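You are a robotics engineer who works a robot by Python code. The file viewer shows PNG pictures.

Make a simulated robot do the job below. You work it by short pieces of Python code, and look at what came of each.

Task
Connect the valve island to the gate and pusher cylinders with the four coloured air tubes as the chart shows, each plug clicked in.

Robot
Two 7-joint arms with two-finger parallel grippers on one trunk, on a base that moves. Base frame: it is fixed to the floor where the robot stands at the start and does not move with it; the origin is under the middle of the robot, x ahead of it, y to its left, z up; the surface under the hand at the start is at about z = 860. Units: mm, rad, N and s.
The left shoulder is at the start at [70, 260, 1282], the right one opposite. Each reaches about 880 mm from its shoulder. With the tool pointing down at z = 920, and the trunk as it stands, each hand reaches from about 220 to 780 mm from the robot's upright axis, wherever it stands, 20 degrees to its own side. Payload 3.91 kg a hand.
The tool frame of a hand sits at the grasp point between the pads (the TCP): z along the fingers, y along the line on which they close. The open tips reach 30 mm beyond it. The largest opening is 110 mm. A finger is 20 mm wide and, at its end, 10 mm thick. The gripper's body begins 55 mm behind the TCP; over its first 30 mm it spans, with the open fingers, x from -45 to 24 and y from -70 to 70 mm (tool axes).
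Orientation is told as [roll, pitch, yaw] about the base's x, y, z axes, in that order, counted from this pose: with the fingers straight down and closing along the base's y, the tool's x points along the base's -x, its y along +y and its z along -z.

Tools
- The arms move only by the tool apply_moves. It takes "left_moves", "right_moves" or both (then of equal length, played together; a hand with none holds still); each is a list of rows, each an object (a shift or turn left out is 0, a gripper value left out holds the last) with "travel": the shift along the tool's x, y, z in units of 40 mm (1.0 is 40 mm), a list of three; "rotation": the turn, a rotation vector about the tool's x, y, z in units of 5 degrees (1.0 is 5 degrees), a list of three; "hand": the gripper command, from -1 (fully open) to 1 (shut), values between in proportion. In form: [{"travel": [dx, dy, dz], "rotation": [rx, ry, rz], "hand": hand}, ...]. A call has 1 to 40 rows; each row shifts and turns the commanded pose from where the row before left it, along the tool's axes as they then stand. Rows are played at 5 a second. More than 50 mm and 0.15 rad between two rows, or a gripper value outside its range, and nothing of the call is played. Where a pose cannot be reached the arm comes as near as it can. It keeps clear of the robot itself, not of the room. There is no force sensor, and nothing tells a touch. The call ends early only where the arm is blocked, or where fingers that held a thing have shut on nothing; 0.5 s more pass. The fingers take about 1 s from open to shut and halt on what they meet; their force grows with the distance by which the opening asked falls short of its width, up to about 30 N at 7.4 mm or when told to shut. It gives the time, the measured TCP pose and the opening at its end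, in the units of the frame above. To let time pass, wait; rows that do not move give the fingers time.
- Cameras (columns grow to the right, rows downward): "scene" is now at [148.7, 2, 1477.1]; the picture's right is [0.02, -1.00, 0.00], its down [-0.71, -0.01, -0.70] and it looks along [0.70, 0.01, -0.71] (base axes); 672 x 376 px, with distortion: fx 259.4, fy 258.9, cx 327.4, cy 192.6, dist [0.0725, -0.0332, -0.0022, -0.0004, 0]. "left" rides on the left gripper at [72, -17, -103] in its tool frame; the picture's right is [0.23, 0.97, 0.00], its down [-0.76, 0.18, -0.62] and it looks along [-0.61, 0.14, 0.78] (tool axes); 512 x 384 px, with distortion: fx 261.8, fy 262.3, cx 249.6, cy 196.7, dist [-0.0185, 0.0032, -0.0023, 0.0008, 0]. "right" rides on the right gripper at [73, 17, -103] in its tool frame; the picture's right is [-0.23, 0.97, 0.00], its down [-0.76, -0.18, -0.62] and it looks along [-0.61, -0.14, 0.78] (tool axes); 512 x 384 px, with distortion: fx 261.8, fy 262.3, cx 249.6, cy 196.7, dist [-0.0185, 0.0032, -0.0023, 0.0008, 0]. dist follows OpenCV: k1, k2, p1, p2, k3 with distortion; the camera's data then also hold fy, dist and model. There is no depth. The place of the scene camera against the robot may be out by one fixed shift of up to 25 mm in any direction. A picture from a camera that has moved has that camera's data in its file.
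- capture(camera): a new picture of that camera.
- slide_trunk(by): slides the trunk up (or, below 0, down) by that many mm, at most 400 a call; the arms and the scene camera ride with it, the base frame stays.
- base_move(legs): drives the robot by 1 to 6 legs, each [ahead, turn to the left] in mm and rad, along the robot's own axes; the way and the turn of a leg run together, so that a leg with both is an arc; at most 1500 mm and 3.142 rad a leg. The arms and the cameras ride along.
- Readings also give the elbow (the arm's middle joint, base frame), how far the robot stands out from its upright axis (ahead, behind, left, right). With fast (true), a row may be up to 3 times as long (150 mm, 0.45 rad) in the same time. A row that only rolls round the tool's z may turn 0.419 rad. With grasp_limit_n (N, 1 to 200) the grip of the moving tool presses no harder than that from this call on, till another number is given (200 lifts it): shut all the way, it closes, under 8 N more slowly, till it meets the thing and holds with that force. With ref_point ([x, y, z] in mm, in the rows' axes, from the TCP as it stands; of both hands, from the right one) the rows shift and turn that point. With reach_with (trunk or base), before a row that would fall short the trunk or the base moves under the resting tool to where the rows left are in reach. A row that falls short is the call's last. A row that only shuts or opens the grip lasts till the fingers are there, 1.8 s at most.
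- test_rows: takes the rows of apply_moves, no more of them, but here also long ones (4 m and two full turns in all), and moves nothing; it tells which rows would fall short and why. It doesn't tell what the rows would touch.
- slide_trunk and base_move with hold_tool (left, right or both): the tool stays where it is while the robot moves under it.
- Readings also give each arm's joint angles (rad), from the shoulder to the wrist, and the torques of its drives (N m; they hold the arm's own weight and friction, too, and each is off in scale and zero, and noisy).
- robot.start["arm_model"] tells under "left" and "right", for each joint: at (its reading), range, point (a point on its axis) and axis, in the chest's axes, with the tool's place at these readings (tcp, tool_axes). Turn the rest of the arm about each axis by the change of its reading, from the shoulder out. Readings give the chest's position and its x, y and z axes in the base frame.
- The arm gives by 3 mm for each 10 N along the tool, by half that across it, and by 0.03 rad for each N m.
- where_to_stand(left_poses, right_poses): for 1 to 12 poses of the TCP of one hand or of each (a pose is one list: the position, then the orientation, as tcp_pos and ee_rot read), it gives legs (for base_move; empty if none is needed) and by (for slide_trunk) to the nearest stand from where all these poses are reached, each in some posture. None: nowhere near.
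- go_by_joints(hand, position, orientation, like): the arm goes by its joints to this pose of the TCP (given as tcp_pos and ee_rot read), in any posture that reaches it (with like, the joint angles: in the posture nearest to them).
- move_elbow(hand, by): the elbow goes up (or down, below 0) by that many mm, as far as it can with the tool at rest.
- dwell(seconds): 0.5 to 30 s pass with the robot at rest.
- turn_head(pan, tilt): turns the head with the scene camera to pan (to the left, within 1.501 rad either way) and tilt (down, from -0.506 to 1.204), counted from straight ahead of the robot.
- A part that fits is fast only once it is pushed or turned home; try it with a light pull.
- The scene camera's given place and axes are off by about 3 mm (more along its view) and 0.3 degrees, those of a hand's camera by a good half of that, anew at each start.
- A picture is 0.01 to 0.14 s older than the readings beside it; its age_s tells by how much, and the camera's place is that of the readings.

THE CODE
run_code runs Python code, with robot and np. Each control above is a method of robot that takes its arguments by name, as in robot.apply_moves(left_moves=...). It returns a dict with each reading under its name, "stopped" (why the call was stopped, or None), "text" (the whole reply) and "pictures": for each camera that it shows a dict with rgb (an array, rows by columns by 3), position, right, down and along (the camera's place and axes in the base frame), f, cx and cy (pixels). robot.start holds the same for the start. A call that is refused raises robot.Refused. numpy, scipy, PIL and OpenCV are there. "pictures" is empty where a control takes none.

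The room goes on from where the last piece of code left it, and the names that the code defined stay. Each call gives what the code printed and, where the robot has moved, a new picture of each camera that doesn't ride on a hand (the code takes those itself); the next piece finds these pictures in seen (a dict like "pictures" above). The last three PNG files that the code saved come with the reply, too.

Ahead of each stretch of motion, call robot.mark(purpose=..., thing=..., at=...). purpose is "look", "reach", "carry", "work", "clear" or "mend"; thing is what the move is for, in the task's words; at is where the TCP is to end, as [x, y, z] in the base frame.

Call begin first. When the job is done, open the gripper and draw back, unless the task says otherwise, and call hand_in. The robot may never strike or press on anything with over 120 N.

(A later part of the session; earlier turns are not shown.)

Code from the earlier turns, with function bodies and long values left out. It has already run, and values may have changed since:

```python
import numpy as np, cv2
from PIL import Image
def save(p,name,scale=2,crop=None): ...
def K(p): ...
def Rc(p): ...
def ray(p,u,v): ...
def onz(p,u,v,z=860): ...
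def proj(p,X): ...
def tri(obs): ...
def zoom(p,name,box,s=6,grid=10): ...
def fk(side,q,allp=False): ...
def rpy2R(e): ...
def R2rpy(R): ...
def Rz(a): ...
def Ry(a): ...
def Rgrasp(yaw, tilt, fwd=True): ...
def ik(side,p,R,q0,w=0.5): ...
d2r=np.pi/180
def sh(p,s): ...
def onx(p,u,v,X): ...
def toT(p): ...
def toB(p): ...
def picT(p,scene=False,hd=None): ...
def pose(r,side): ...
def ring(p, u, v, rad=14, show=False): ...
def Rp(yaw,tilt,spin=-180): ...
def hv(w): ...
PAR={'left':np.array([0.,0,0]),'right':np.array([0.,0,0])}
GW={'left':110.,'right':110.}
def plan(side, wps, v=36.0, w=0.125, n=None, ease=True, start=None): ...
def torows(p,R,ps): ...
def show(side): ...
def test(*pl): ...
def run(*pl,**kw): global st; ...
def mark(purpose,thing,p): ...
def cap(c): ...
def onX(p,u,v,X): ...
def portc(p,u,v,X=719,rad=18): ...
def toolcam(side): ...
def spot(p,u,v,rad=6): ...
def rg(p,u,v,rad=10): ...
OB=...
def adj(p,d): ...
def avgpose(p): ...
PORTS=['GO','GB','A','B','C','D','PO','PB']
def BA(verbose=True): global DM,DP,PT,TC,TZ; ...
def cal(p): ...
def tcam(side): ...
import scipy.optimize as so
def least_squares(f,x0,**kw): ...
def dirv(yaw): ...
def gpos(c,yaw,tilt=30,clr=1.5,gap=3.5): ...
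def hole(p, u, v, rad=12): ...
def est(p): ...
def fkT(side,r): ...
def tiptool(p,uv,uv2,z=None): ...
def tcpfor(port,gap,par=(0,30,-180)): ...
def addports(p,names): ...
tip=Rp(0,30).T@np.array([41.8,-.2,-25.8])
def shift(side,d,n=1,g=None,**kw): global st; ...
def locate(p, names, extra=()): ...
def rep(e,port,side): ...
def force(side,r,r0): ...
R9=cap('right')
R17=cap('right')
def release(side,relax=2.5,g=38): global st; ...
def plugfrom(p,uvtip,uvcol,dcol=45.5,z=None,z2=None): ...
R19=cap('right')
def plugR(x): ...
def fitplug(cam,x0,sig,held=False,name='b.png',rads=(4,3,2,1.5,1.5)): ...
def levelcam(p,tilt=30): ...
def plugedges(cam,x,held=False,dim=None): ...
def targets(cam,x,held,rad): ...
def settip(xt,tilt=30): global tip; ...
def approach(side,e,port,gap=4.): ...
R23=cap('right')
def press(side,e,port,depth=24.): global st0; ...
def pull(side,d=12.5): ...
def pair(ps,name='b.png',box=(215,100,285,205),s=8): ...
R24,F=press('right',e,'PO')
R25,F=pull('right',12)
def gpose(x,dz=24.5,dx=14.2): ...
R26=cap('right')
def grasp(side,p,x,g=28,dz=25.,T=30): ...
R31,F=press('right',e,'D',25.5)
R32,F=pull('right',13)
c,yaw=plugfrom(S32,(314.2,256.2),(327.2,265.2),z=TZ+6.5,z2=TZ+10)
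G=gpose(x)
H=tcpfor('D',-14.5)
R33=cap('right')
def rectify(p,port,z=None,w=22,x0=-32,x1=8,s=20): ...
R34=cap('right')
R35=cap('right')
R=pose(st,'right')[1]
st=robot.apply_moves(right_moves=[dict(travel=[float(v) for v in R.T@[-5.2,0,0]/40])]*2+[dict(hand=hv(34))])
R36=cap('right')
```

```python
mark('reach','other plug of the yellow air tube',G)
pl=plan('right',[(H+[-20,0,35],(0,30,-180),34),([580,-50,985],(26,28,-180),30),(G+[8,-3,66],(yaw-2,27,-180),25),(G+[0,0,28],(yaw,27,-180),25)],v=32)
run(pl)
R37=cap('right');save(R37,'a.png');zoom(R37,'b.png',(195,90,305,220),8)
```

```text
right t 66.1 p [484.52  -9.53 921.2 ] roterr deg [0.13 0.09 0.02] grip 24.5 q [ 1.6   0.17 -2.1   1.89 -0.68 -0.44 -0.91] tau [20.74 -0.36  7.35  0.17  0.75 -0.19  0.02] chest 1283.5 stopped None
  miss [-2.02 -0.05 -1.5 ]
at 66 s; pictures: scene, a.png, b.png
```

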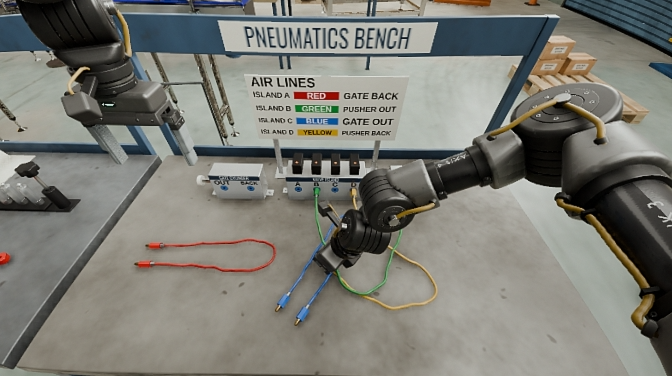

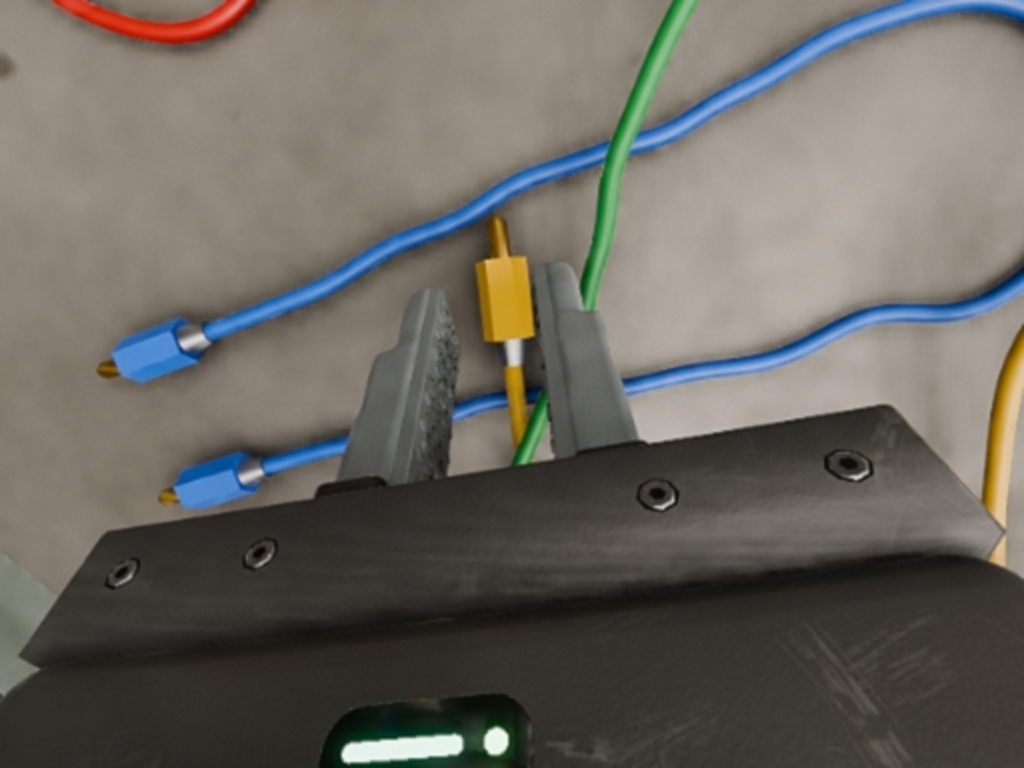

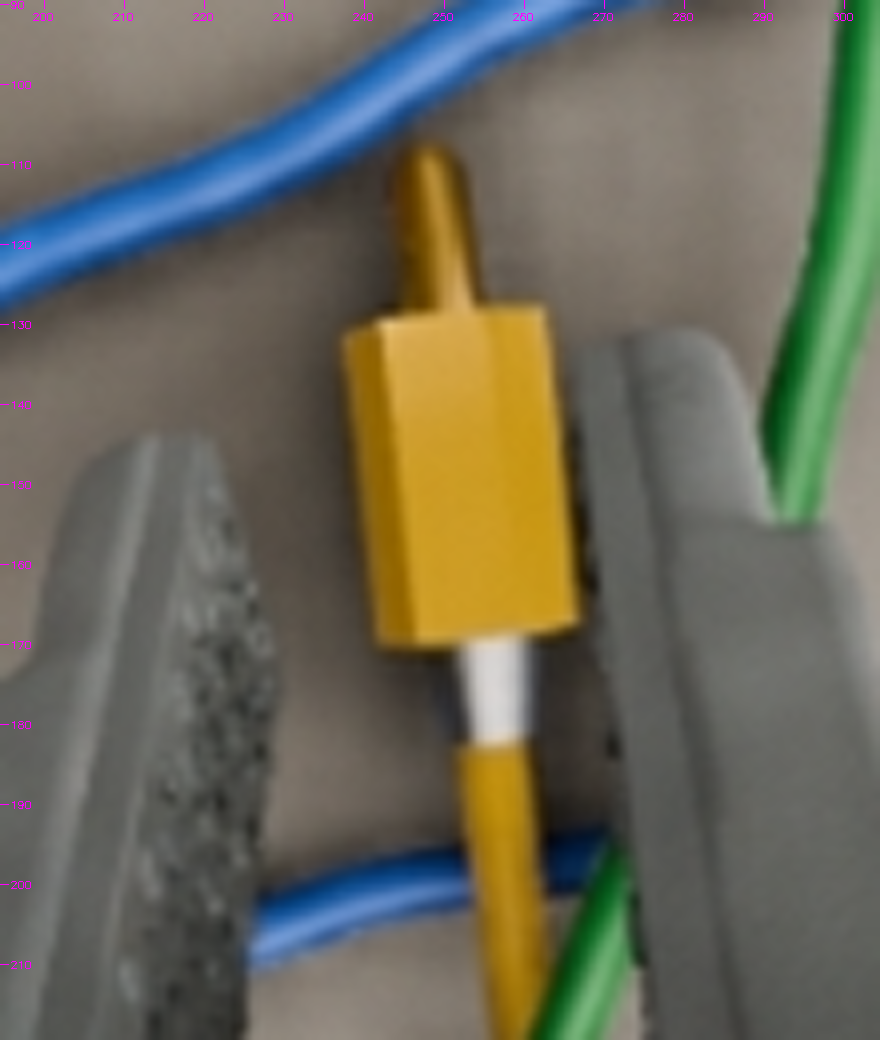

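```python
c,yaw=plugfrom(R37,(247.6,107.3),(256.3,182.4),49.6,z=TZ+6.5,z2=TZ+10)
x=fitplug(cal(R37),[c[0],c[1],TZ+8.5,yaw,3,0],[3,3,3,3,10,10],False,'c.png',(2,1.5,1.3,1.3))
for uv in((294,150),(297,132)): print(Rz(-x[3]*d2r)@(onz(cal(R37),*uv,TZ+7)-x[:3]))
assert abs(x[3]-yaw)<3 and -2<x[4]<8
x[4]=(x[4]+3)/2
mark('reach','other plug of the yellow air tube',gpose(x))
R38,xt=grasp('right',R37,x,25,24.0);save(R38,'b.png')
```

```text
plug [493.6    0.82 868.74] yaw 47.70022883678162 len 49.82025795851583
plug [493.51   0.93 869.6   47.06   3.76  -0.36] rms px 0.2 tip [512.21  21.02 867.8 ]
[ -3.45 -27.62  -2.12]
[  7.93 -30.5   -2.12]
right t 68.0 p [485.11  -9.77 895.6 ] roterr deg [-0.09  0.29  0.16] grip 15.5 q [ 1.55  0.14 -2.12  1.84 -0.7  -0.48 -0.85] tau [20.46 -0.57  6.88  0.63  0.65 -0.25  0.06] chest 1283.5 stopped None
  miss [ 0.29 -1.36  1.2 ]
plug [ 14.14  -0.24 -26.14  -1.23  -1.24   1.12] rms px 0.19 tip [ 41.63  -0.82 -25.55]
height 27.739310949425203
at 68 s; pictures: scene, c.png, a.png, b.png
```

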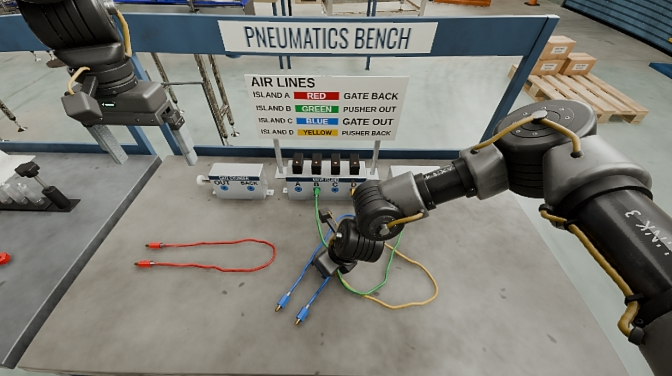

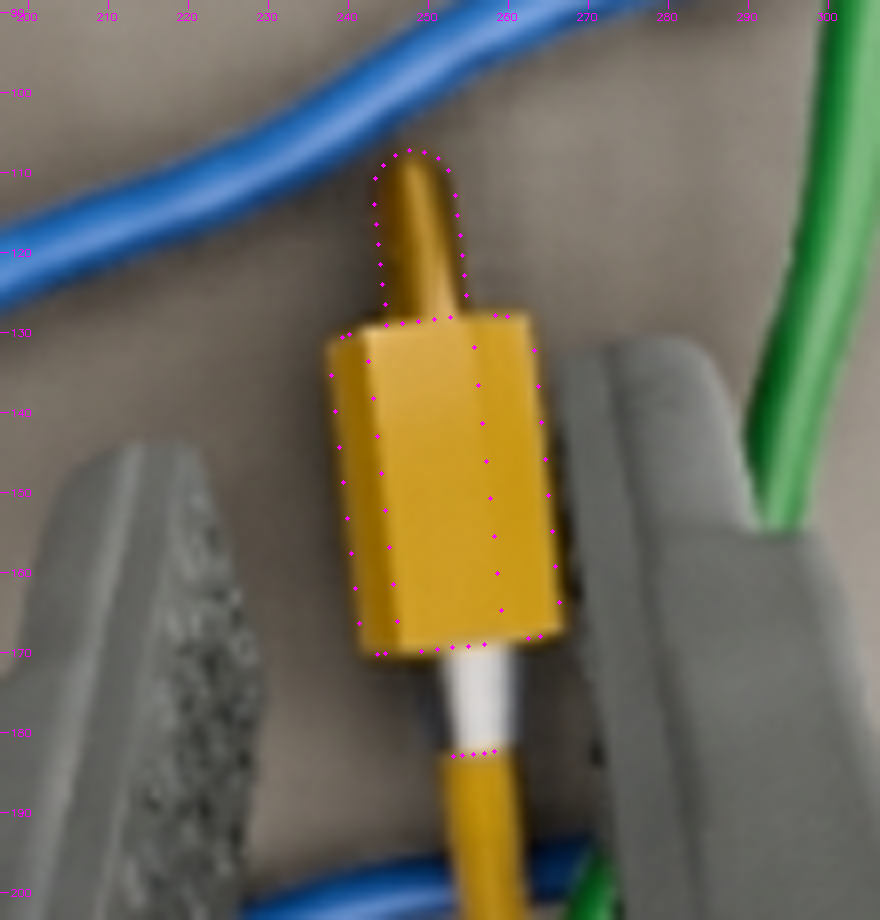

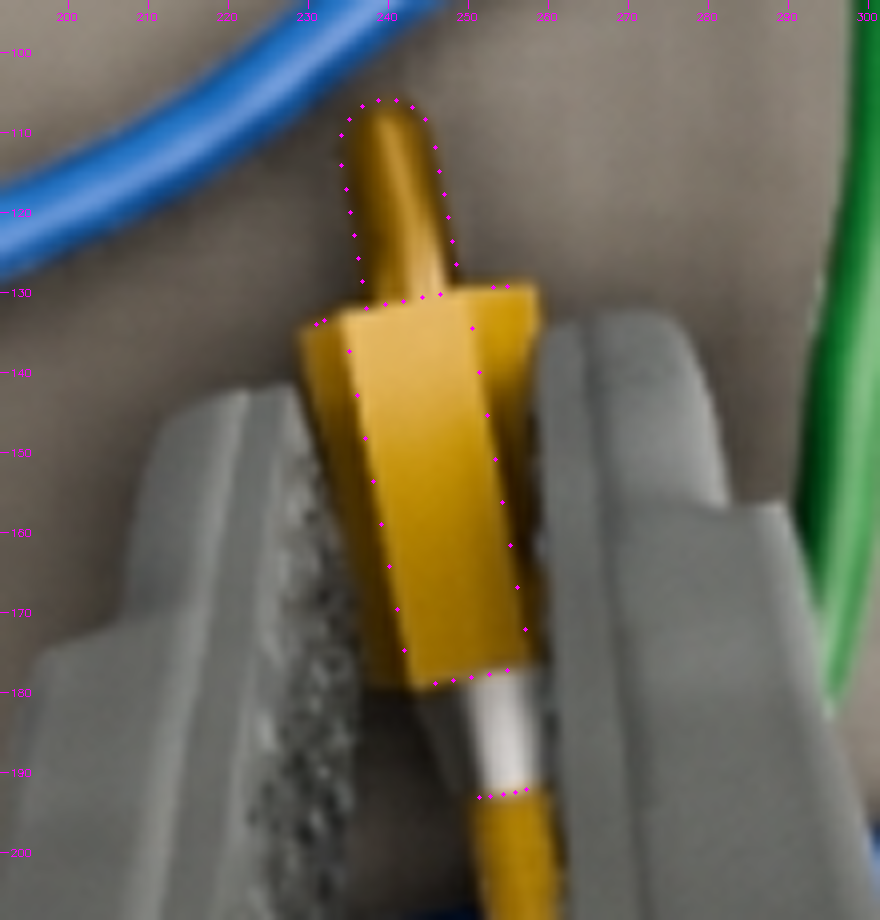

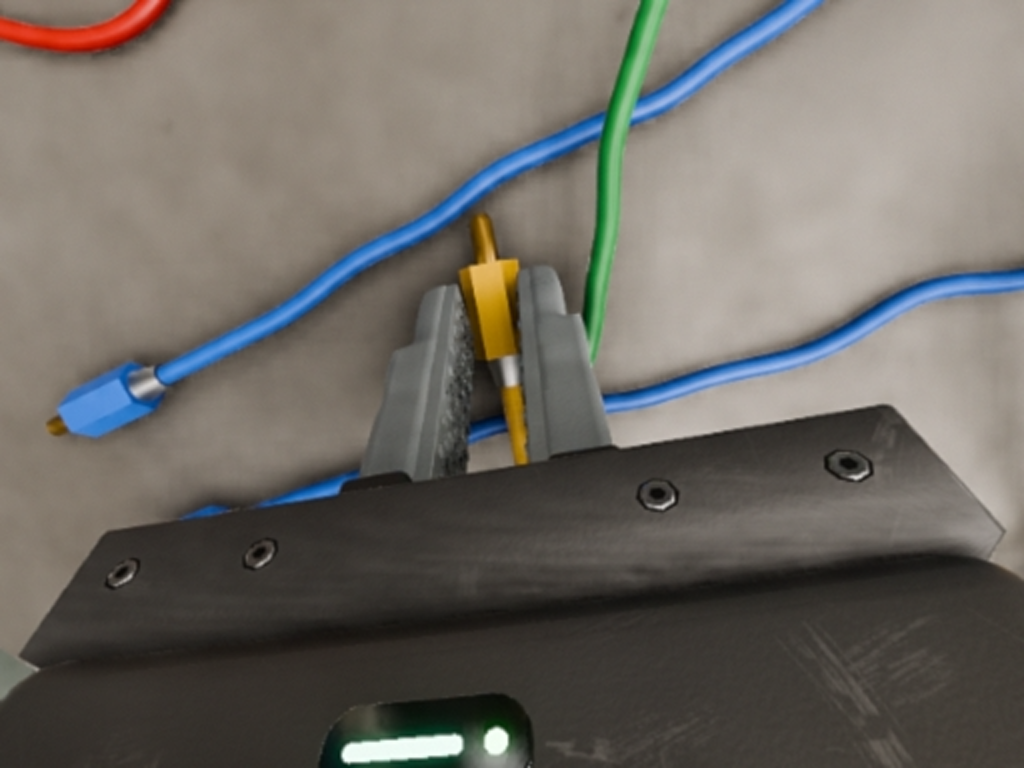

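```python
settip(xt);e=est(R38);par=(0.6,30,-180)
pl=plan('right',[([455,-2,918],(50,27,-180),0),([408,-50,975],(48,28,-180),0),([425,-200,1020],(28,30,-180),0),([545,-300,975],(5,30,-180),0),(tcpfor('PB',45,par),par,0),(tcpfor('PB',22,par),par,0)],start=e,v=30)
t=robot.test_rows(right_moves=pl['rows'])['text'];print(len(pl['rows']),t)
if 'every row is in reach' in t:
    mark('carry','yellow air tube plug to pusher cylinder port BACK',tcpfor('PB',-14.5))
    run(pl)
    R39=cap('right');save(R39,'a.png')
    xt=fitplug(levelcam(R39),xt,[3,1,3,2,5,5],True,'b.png',(2,1.5,1.3,1.3));settip(xt)
    e=locate(R39,['PB']);rep(e,'PB','right')
```

```text
21 every row is in reach
right t 72.7 p [ 654.67 -313.14  937.  ] roterr deg [ 0.05 -0.48 -0.25] grip 15.5 q [ 1.64  0.63 -2.13  1.57 -0.72 -0.37 -0.69] tau [23.24 -0.33  7.54 -0.54  0.7  -0.47  0.01] chest 1283.8 stopped None
  miss [ 1.51 -1.79  0.47]
plug [ 13.95  -0.28 -26.29  -0.3   -0.63   0.5 ] rms px 0.27 tip [ 41.44  -0.43 -25.99]
fit [-0.72  1.82  0.83 -0.65 -0.2  -0.14] [-0.04  0.11]
tcp [ 653.76 -312.28  937.23] rot [ 0.06 -0.4  -0.23] tip-port [-21.41  -0.68   0.54] fk [ 654.34 -311.78  937.3 ]
at 73 s; pictures: scene, a.png, b.png
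```

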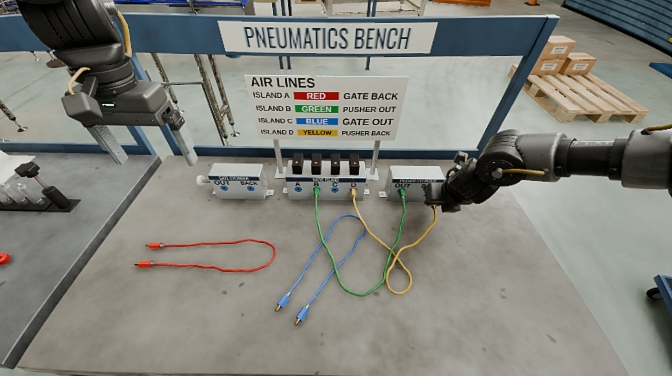

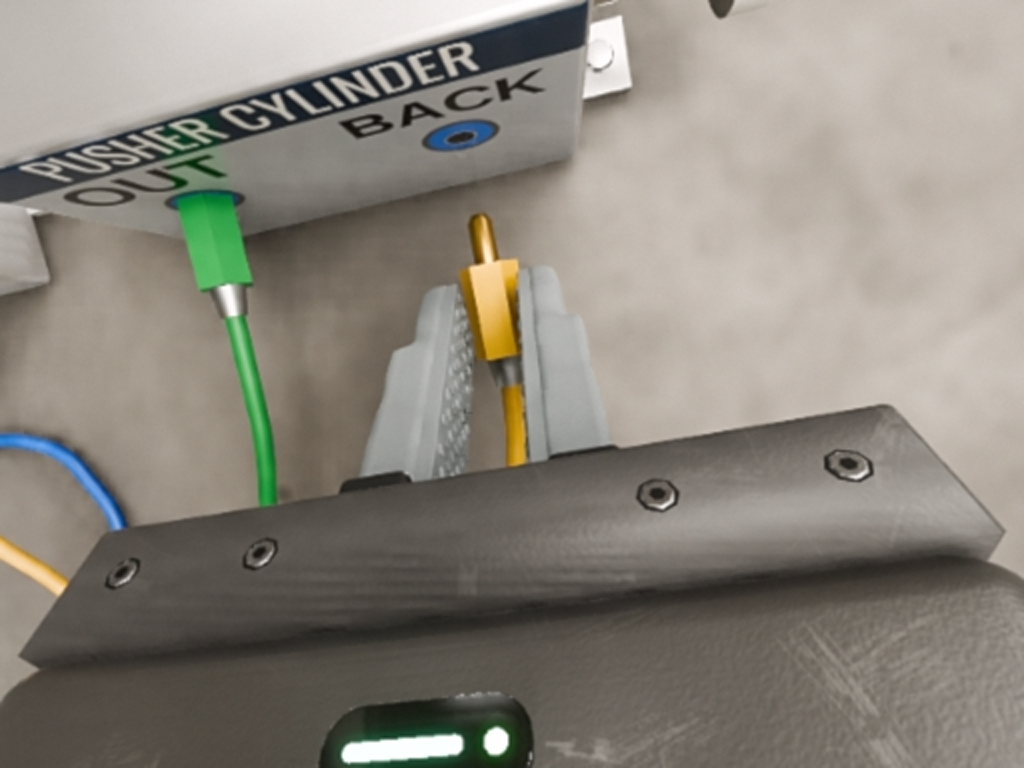

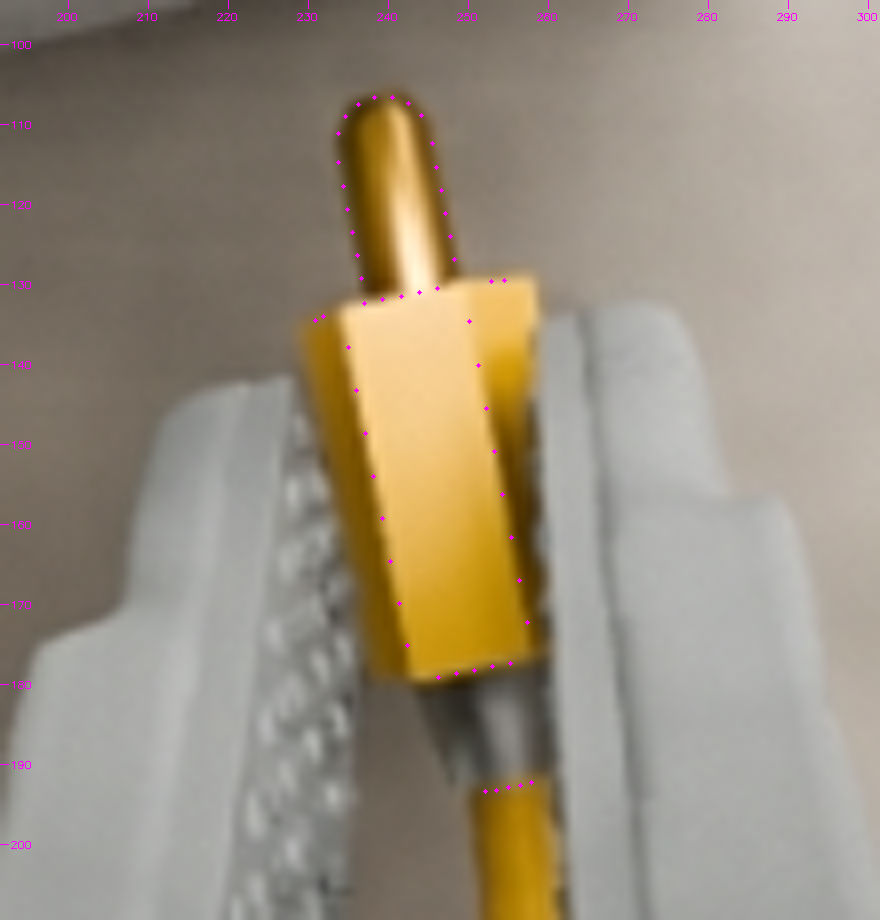

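```python
def pj(c,Q):
    Xc=(Q-c['position'])@Rc(c);a=Xc[:,0]/Xc[:,2];b=Xc[:,1]/Xc[:,2];r2=a*a+b*b;k1,k2,p1,p2,_=c['dist'];k=1+k1*r2+k2*r2*r2
    return (a*k+2*p1*a*b+p2*(r2+2*a*a))*c['f']+c['cx'],(b*k+p1*(r2+2*b*b)+2*p2*a*b)*c['fy']+c['cy']
def patch(c,P_,w,h,s=5):
    ys=P_[1]-np.arange(-w*s,w*s+1)/s;zs=P_[2]-np.arange(-h*s,h*s+1)/s;Y,Z=np.meshgrid(ys,zs)
    u,v=pj(c,np.c_[np.full(Y.size,P_[0]),Y.ravel(),Z.ravel()])
    if u.min()<0 or v.min()<0 or u.max()>511: return None
    return cv2.remap(c['rgb'].astype(np.float32).min(2),u.reshape(Y.shape).astype(np.float32),v.reshape(Y.shape).astype(np.float32),cv2.INTER_CUBIC)
def labels(p,ref,ys,z=949):
    out=[];c=cal(p);r=cal(ref)
    for y in ys:
        P_=np.array([717,y,z]);a=patch(r,P_,11,8);b=patch(c,P_,14,14)
        if a is None or b is None: continue
        m=cv2.matchTemplate(b,a,cv2.TM_CCOEFF_NORMED);_,mx,_,(j,i)=cv2.minMaxLoc(m)
        d=np.array([0,-(j-15)/5,-(i-30)/5]);print(' label',y,round(mx,2),d[1:])
        if mx>.8: out.append((P_,proj(c,P_+d)))
    return out
def locate(p,names,ref=None,ys=()):
    c=cal(p);ob=[]
    for n in names:
        u,v=proj(c,PT[n])
        uv=portc(c,u,v,PT[n][0],28)[2] if n in PORTS else spot(p,u,v,8)[1:]
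        ob.append((PT[n],np.array(uv),.25));OB[n]=[o for o in OB[n] if o[0] is not p]+[(p,*uv)]
    b=avgpose(p);sc=np.array([.8,.8,.8,.0012,.0012,.0012])
    def f(x):
        c=adj(adj(b,x*sc),DM[p['cam']]);return np.concatenate([x]+[(proj(c,X)-uv)/s for X,uv,s in ob])
    s=so.least_squares(f,np.zeros(6));DP[id(p)]=s.x*sc
    if ref is not None:
        ob+=[(X,uv,.45) for X,uv in labels(p,ref,ys)]
        s=so.least_squares(f,s.x);DP[id(p)]=s.x*sc
    print('fit',s.x,s.fun[6:]);return est(p)
e=locate(R39,['PB'],R23,[-240,-262,-284,-302]);rep(e,'PB','right')
approach('right',e,'PB')
R40=cap('right');save(R40,'a.png');zoom(R40,'b.png',(195,65,295,165),8)
e=locate(R40,['PB'],R23,[-240,-262,-284,-302]);rep(e,'PB','right')
```

```text
label -240 0.9 [ 0.6 -0.2]
 label -262 0.96 [0.6 0. ]
 label -284 0.97 [0.6 0. ]
 label -302 0.97 [0.8 0.2]
fit [-0.15  1.01  1.24 -0.59 -0.85  0.09] [-1.97  0.86 -0.83 -0.21  0.28 -0.11  0.69 -0.31  2.45 -0.32]
tcp [ 653.93 -312.47  936.67] rot [ 0.1  -0.41 -0.26] tip-port [-21.22  -0.87  -0.  ] fk [ 654.34 -311.78  937.3 ]
right t 74.1 p [ 670.99 -312.17  935.5 ] roterr deg [ 0.05 -0.48 -0.25] grip 15.5 q [ 1.62  0.6  -2.12  1.5  -0.71 -0.33 -0.72] tau [23.52 -0.61  7.58 -0.95  0.55 -0.32  0.03] chest 1283.8 stopped None
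 label -240 0.83 [ 0.4 -0.2]
 label -262 0.93 [ 0.4 -0.2]
 label -284 0.96 [ 0.6 -0.2]
 label -302 0.96 [0.6 0. ]
fit [-0.19  1.45  0.88 -0.61 -0.66  0.04] [-1.47  0.87 -0.53  0.03 -0.27 -0.09  1.01 -0.47  1.71 -0.31]
tcp [ 669.6  -311.25  935.98] rot [ 0.13 -0.38 -0.27] tip-port [-5.57  0.36 -0.71] fk [ 670.51 -310.01  937.13]
at 74 s; pictures: scene, a.png, b.png
```

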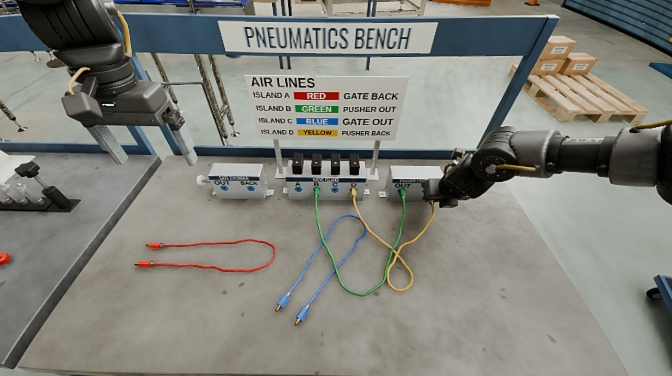

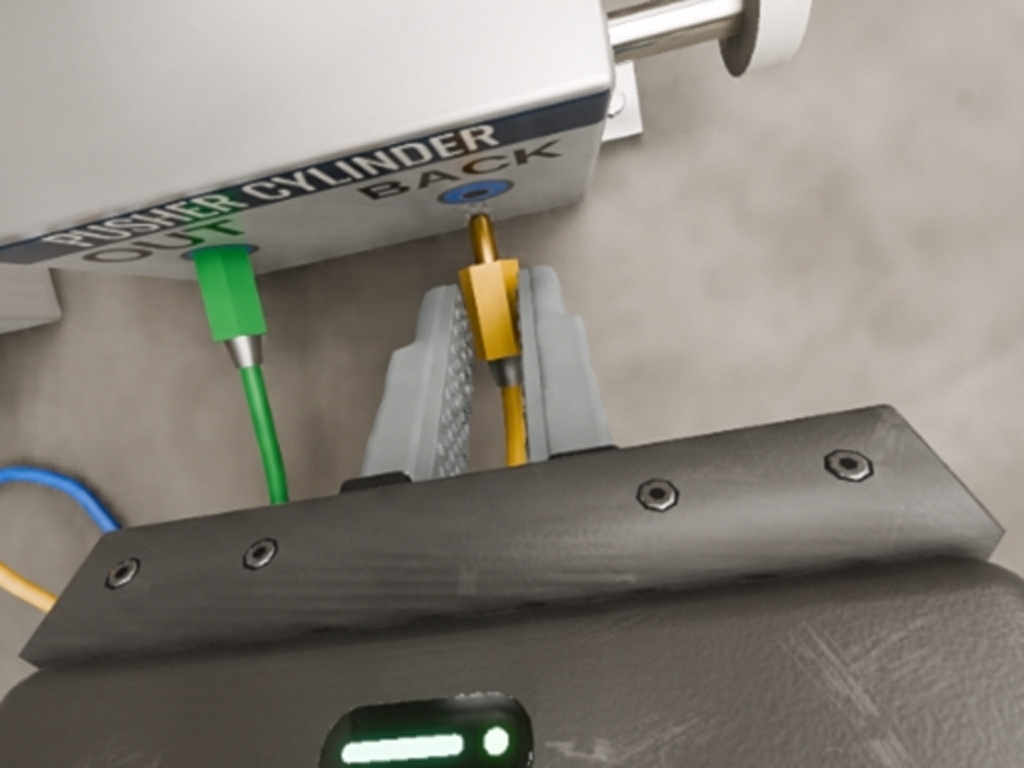

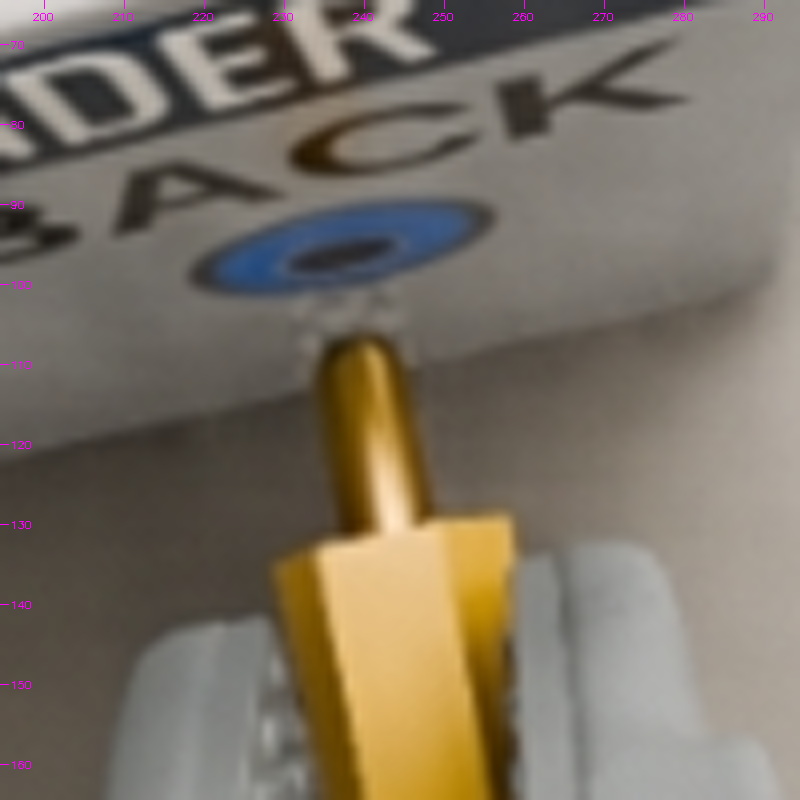

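```python
def press(side,e,port,depth=25.5):
    global st0
    st0=st;d=PT[port]-(e[0]+e[1]@tip)
    shift(side,[d+[-1,0,.1],[6,0,0],[6,0,.1],[6,0,.2],[depth-20,0,.2],[3,0,.1]])
    p=cap(side);F=force(side,st,st0);print('force',F);return p,F
def pull(side,d=12.5):
    shift(side,[[-d*.55,0,-.1],[-d*.45,0,-.1]]);p=cap(side);F=force(side,st,st0);print('force',F);return p,F
def seat(ps,port,name='b.png'): Image.fromarray(np.hstack([rectify(p,port,w=14,s=17) for p in ps])).save(name)
mark('work','yellow air tube plug pressed home in pusher port BACK',tcpfor('PB',-14.5))
R41,F=press('right',e,'PB');seat([R40,R41],'PB')
```

```text
right t 75.9 p [ 690.99 -311.64  937.  ] roterr deg [-0.06  0.89 -0.08] grip 15.5 q [ 1.61  0.55 -2.11  1.36 -0.72 -0.24 -0.76] tau [31.59 -1.67 11.05 -6.15  3.75 -3.06  0.08] chest 1283.3 stopped None
force [18.16 -0.32  1.27]
at 76 s; pictures: scene, b.png
```

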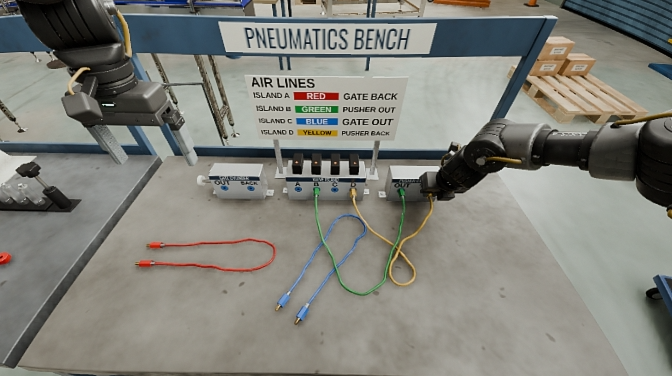

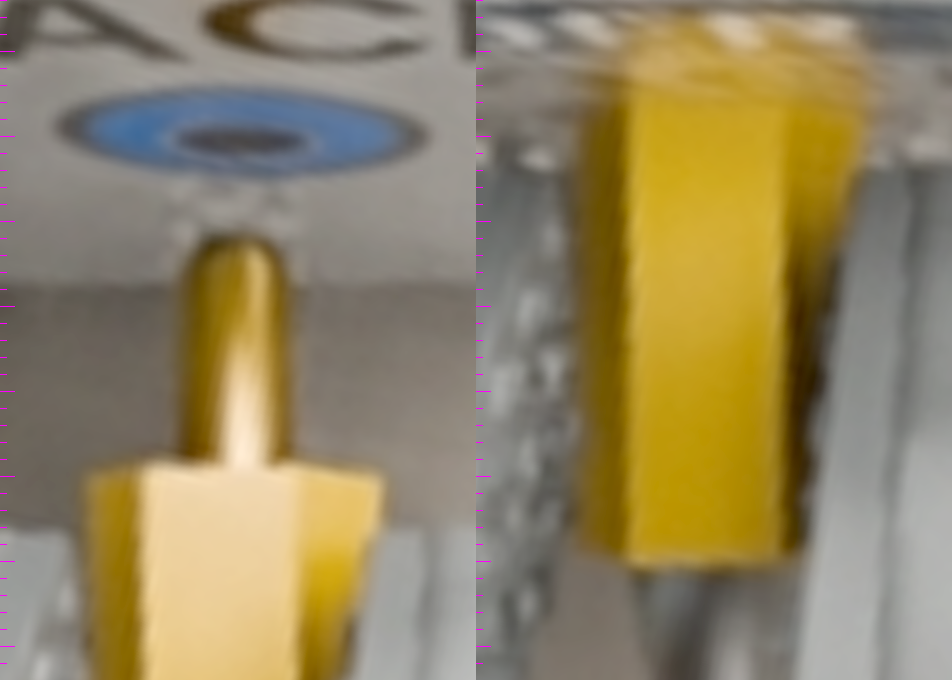

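```python
mark('work','light pull on the yellow plug in pusher port BACK',tcpfor('PB',-14.5))
R42,F=pull('right',11.5);seat([R41,R42],'PB')
S42=cap('scene');zoom(S42,'a.png',(120,170,400,340),5);L42=cap('left');save(L42,'c.png')
```

```text
right t 76.7 p [ 690.56 -312.61  935.5 ] roterr deg [-0.1  -0.25 -0.34] grip 15.5 q [ 1.62  0.56 -2.13  1.41 -0.7  -0.28 -0.74] tau [22.96 -0.72  7.02 -0.59  0.71 -0.02  0.02] chest 1284.6 stopped None
force [ 0.48  0.99 -1.94]
at 77 s; pictures: scene, b.png, a.png, c.png
```

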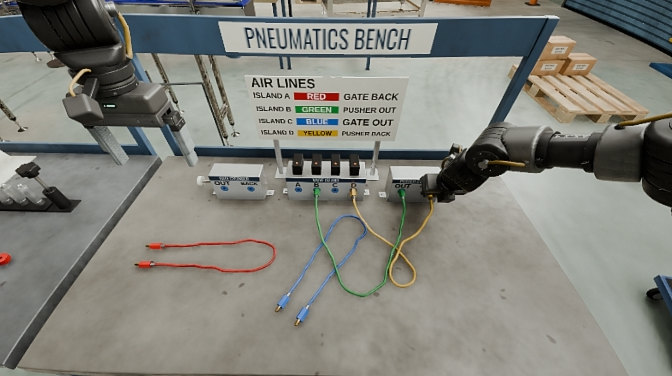

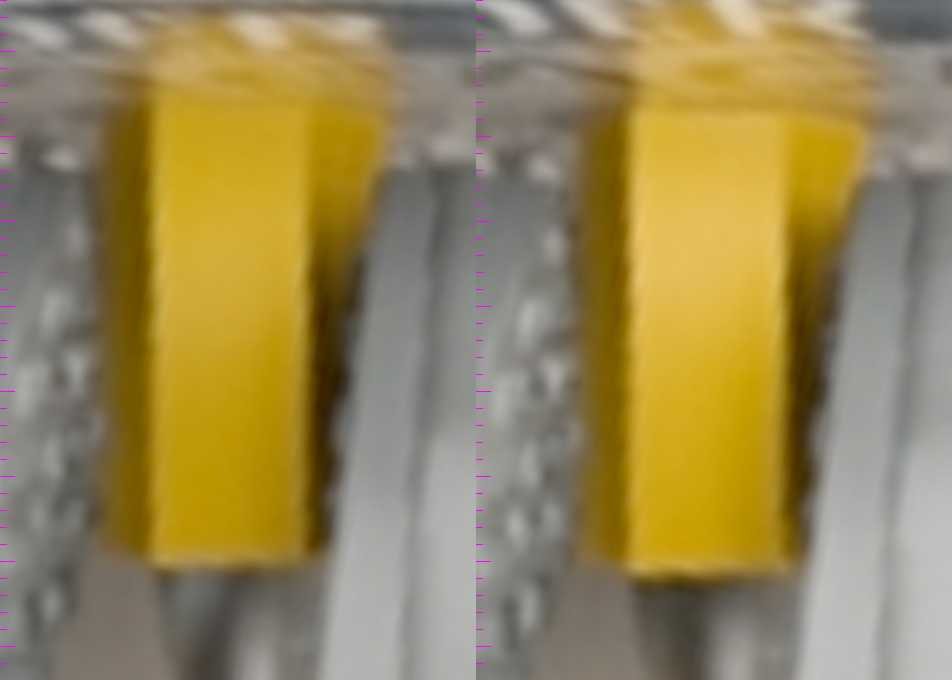

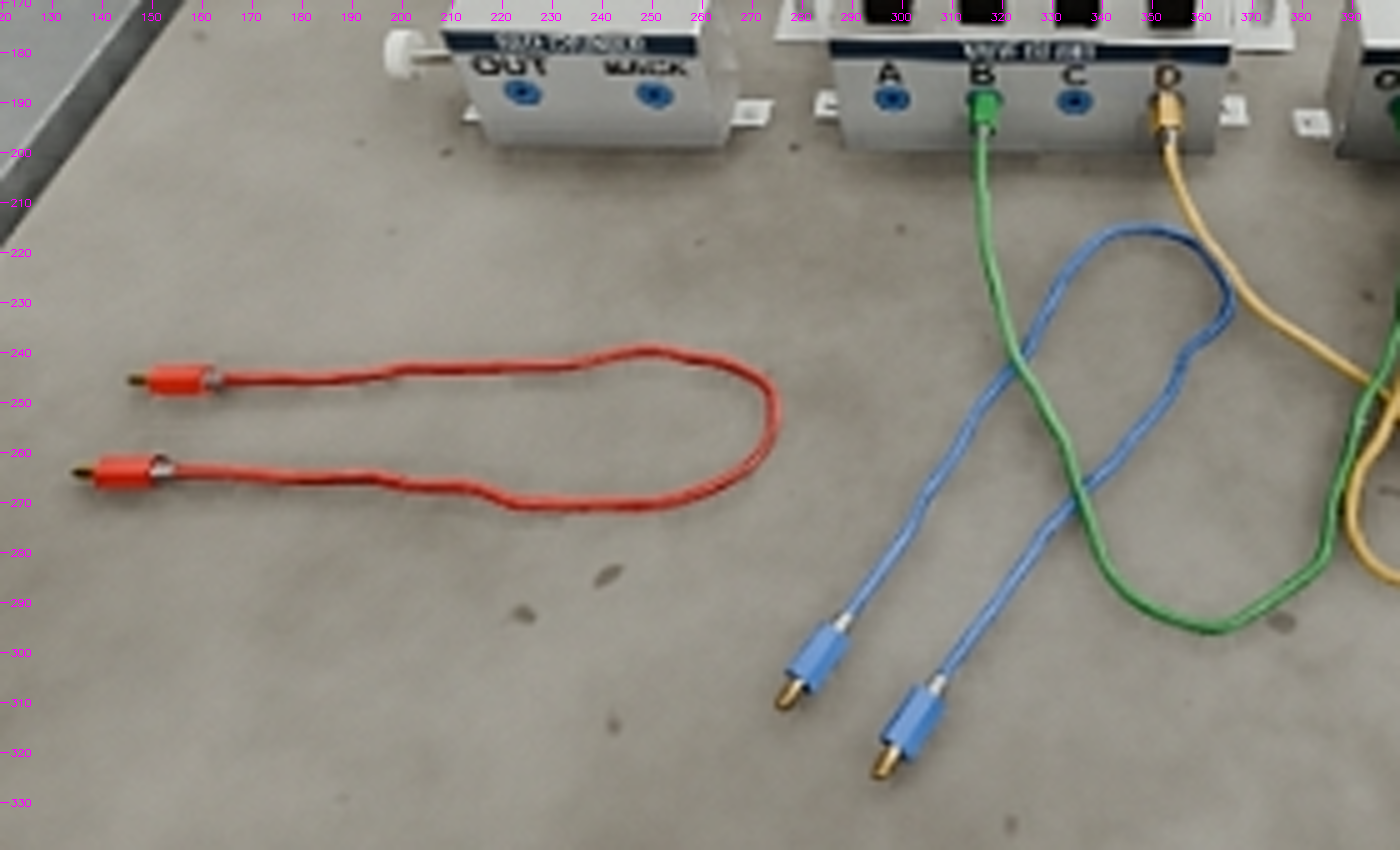

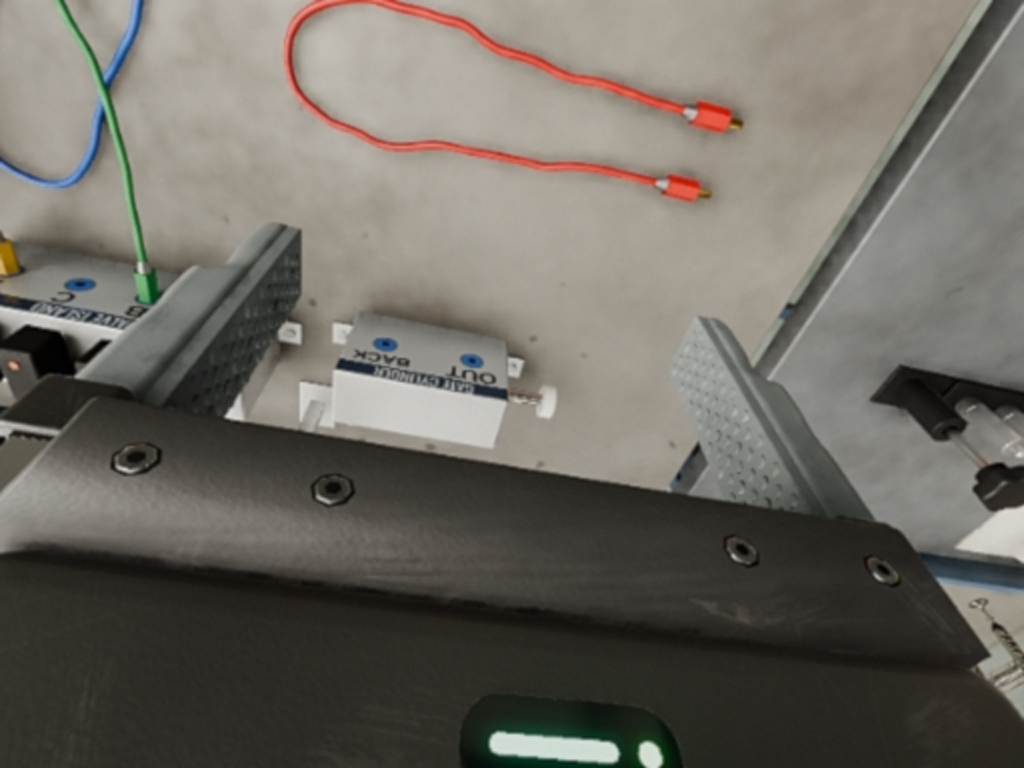

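```python
H=tcpfor('PB',-14.5);REST=np.array([590,-330,1050])
mark('clear','yellow air tube plug in pusher port BACK',REST)
release('right',1.0,38)
R43=cap('right');seat([R42,R43],'PB')
cb1,yb1=plugfrom(S42,(275.8,310.8),(288.2,293.8));cb2,yb2=plugfrom(S42,(295.1,324.8),(307.1,306.2))
print(plugfrom(R37,(48,185.3),(102,167.5),49.6),plugfrom(R37,(79.3,248.8),(131,233.3),49.6))
cb1,yb1=plugfrom(R37,(48,185.3),(102,167.5),49.6)
PAR['left']=np.array([180.,0,-180])
x=np.array([*cb1,yb1,0,0]);G=gpose(x);yaw=yb1
wl=[([430,150,1060],(155,20,-180),65),(G+[2,4,70],(yaw,30,-180),42),(G+[0,0,28],(yaw,30,-180),40)]
pl=plan('left',wl,v=32)
pr=plan('right',[(H+[-20,0,35],(0.6,30,-180),38),(REST,(0.6,30,-180),110)],n=len(pl['rows']))
test(pl,pr)
test(plan('left',wl+[(G,(yaw,30,-180),30)],v=32))
p2=plan('left',wl+[(G,(yaw,30,-180),30),(G+[0,10,50],(yaw-10,30,-180),30),([480,110,1010],(70,30,-180),0),([600,-10,985],(10,30,-180),0),([700,-30,936],(0,30,-180),0)],n=40);test(p2)
```

```text
right t 77.6 p [ 690.12 -310.13  936.8 ] roterr deg [ 0.   -0.37 -0.28] grip 37.5 q [ 1.62  0.56 -2.13  1.41 -0.69 -0.28 -0.74] tau [23.74 -0.97  7.25 -1.79  0.58 -0.45  0.05] chest 1284.6 stopped None
plug [397.14  84.65 867.99] yaw 149.50665829133558 len 44.5210153200937
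plug [369.42  38.23 867.99] yaw 149.80266751269772 len 45.24435166102375
plug [393.24  88.53 867.99] yaw 147.2541495183143 len 48.786192728812914
plug [366.35  42.11 867.99] yaw 148.6740843725081 len 48.14325201642098
(array([393.24,  88.53, 867.99]), np.float64(147.2541495183143)) (array([366.35,  42.11, 867.99]), np.float64(148.6740843725081))
plug [393.24  88.53 867.99] yaw 147.2541495183143 len 48.786192728812914
every row is in reach
every row is in reach
every row is in reach
at 78 s; pictures: scene, b.png
```

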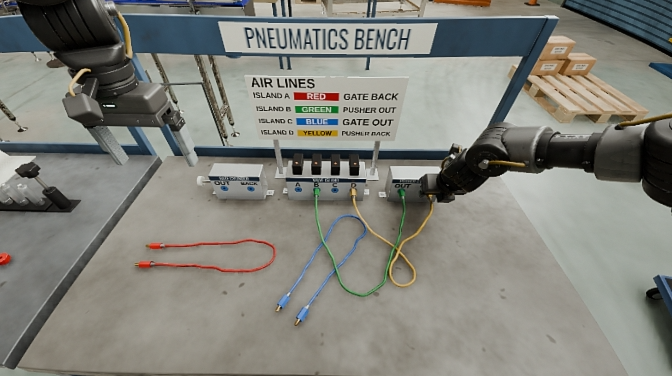

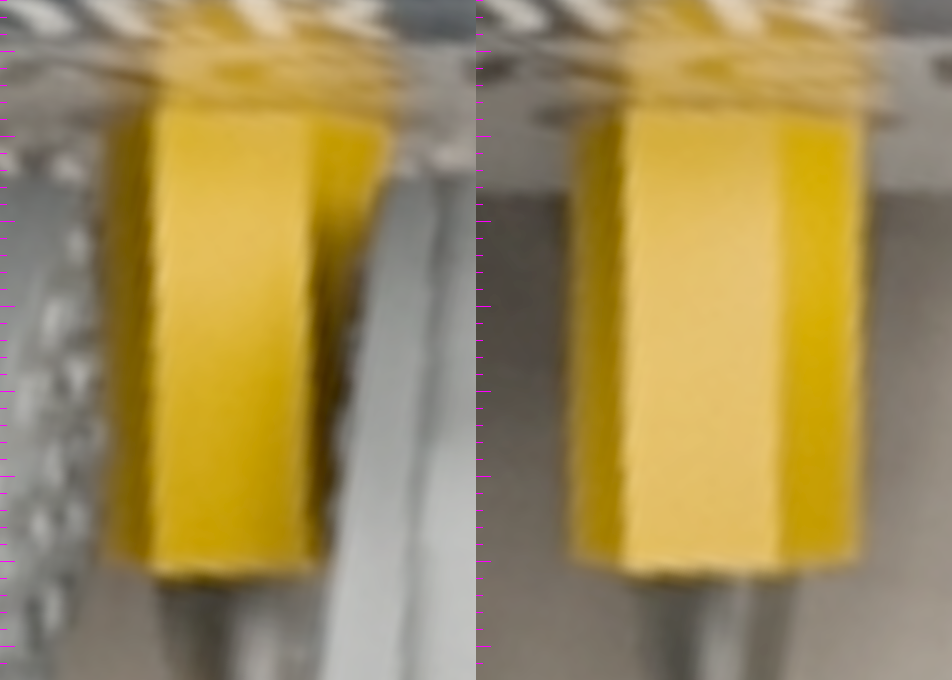

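```python
mark('reach','blue air tube plug',G)
run(pl,pr)
L44=cap('left');save(L44,'a.png');zoom(L44,'b.png',(195,90,305,220),8);R44=cap('right');save(R44,'c.png')
```

```text
left t 81.1 p [402.48  80.86 921.6 ] roterr deg [-0.22  0.03 -0.02] grip 42.0 q [ 1.68 -0.09 -2.25  1.59 -1.15  0.56  2.58] tau [20.34  2.82  4.21 -1.59 -0.73  0.38  0.04] chest 1282.8 stopped None
  miss [-2.7   0.01  1.11]
right t 81.1 p [ 590.76 -330.52 1051.  ] roterr deg [0.1  0.21 0.24] grip 109.8 q [ 1.92  0.8  -2.1   1.93 -0.98 -0.33 -0.52] tau [19.15 -3.83  7.76 -1.51  0.53 -0.37 -0.03] chest 1282.8 stopped None
  miss [ 0.76 -0.52  1.  ]
at 81 s; pictures: scene, a.png, b.png, c.png
```

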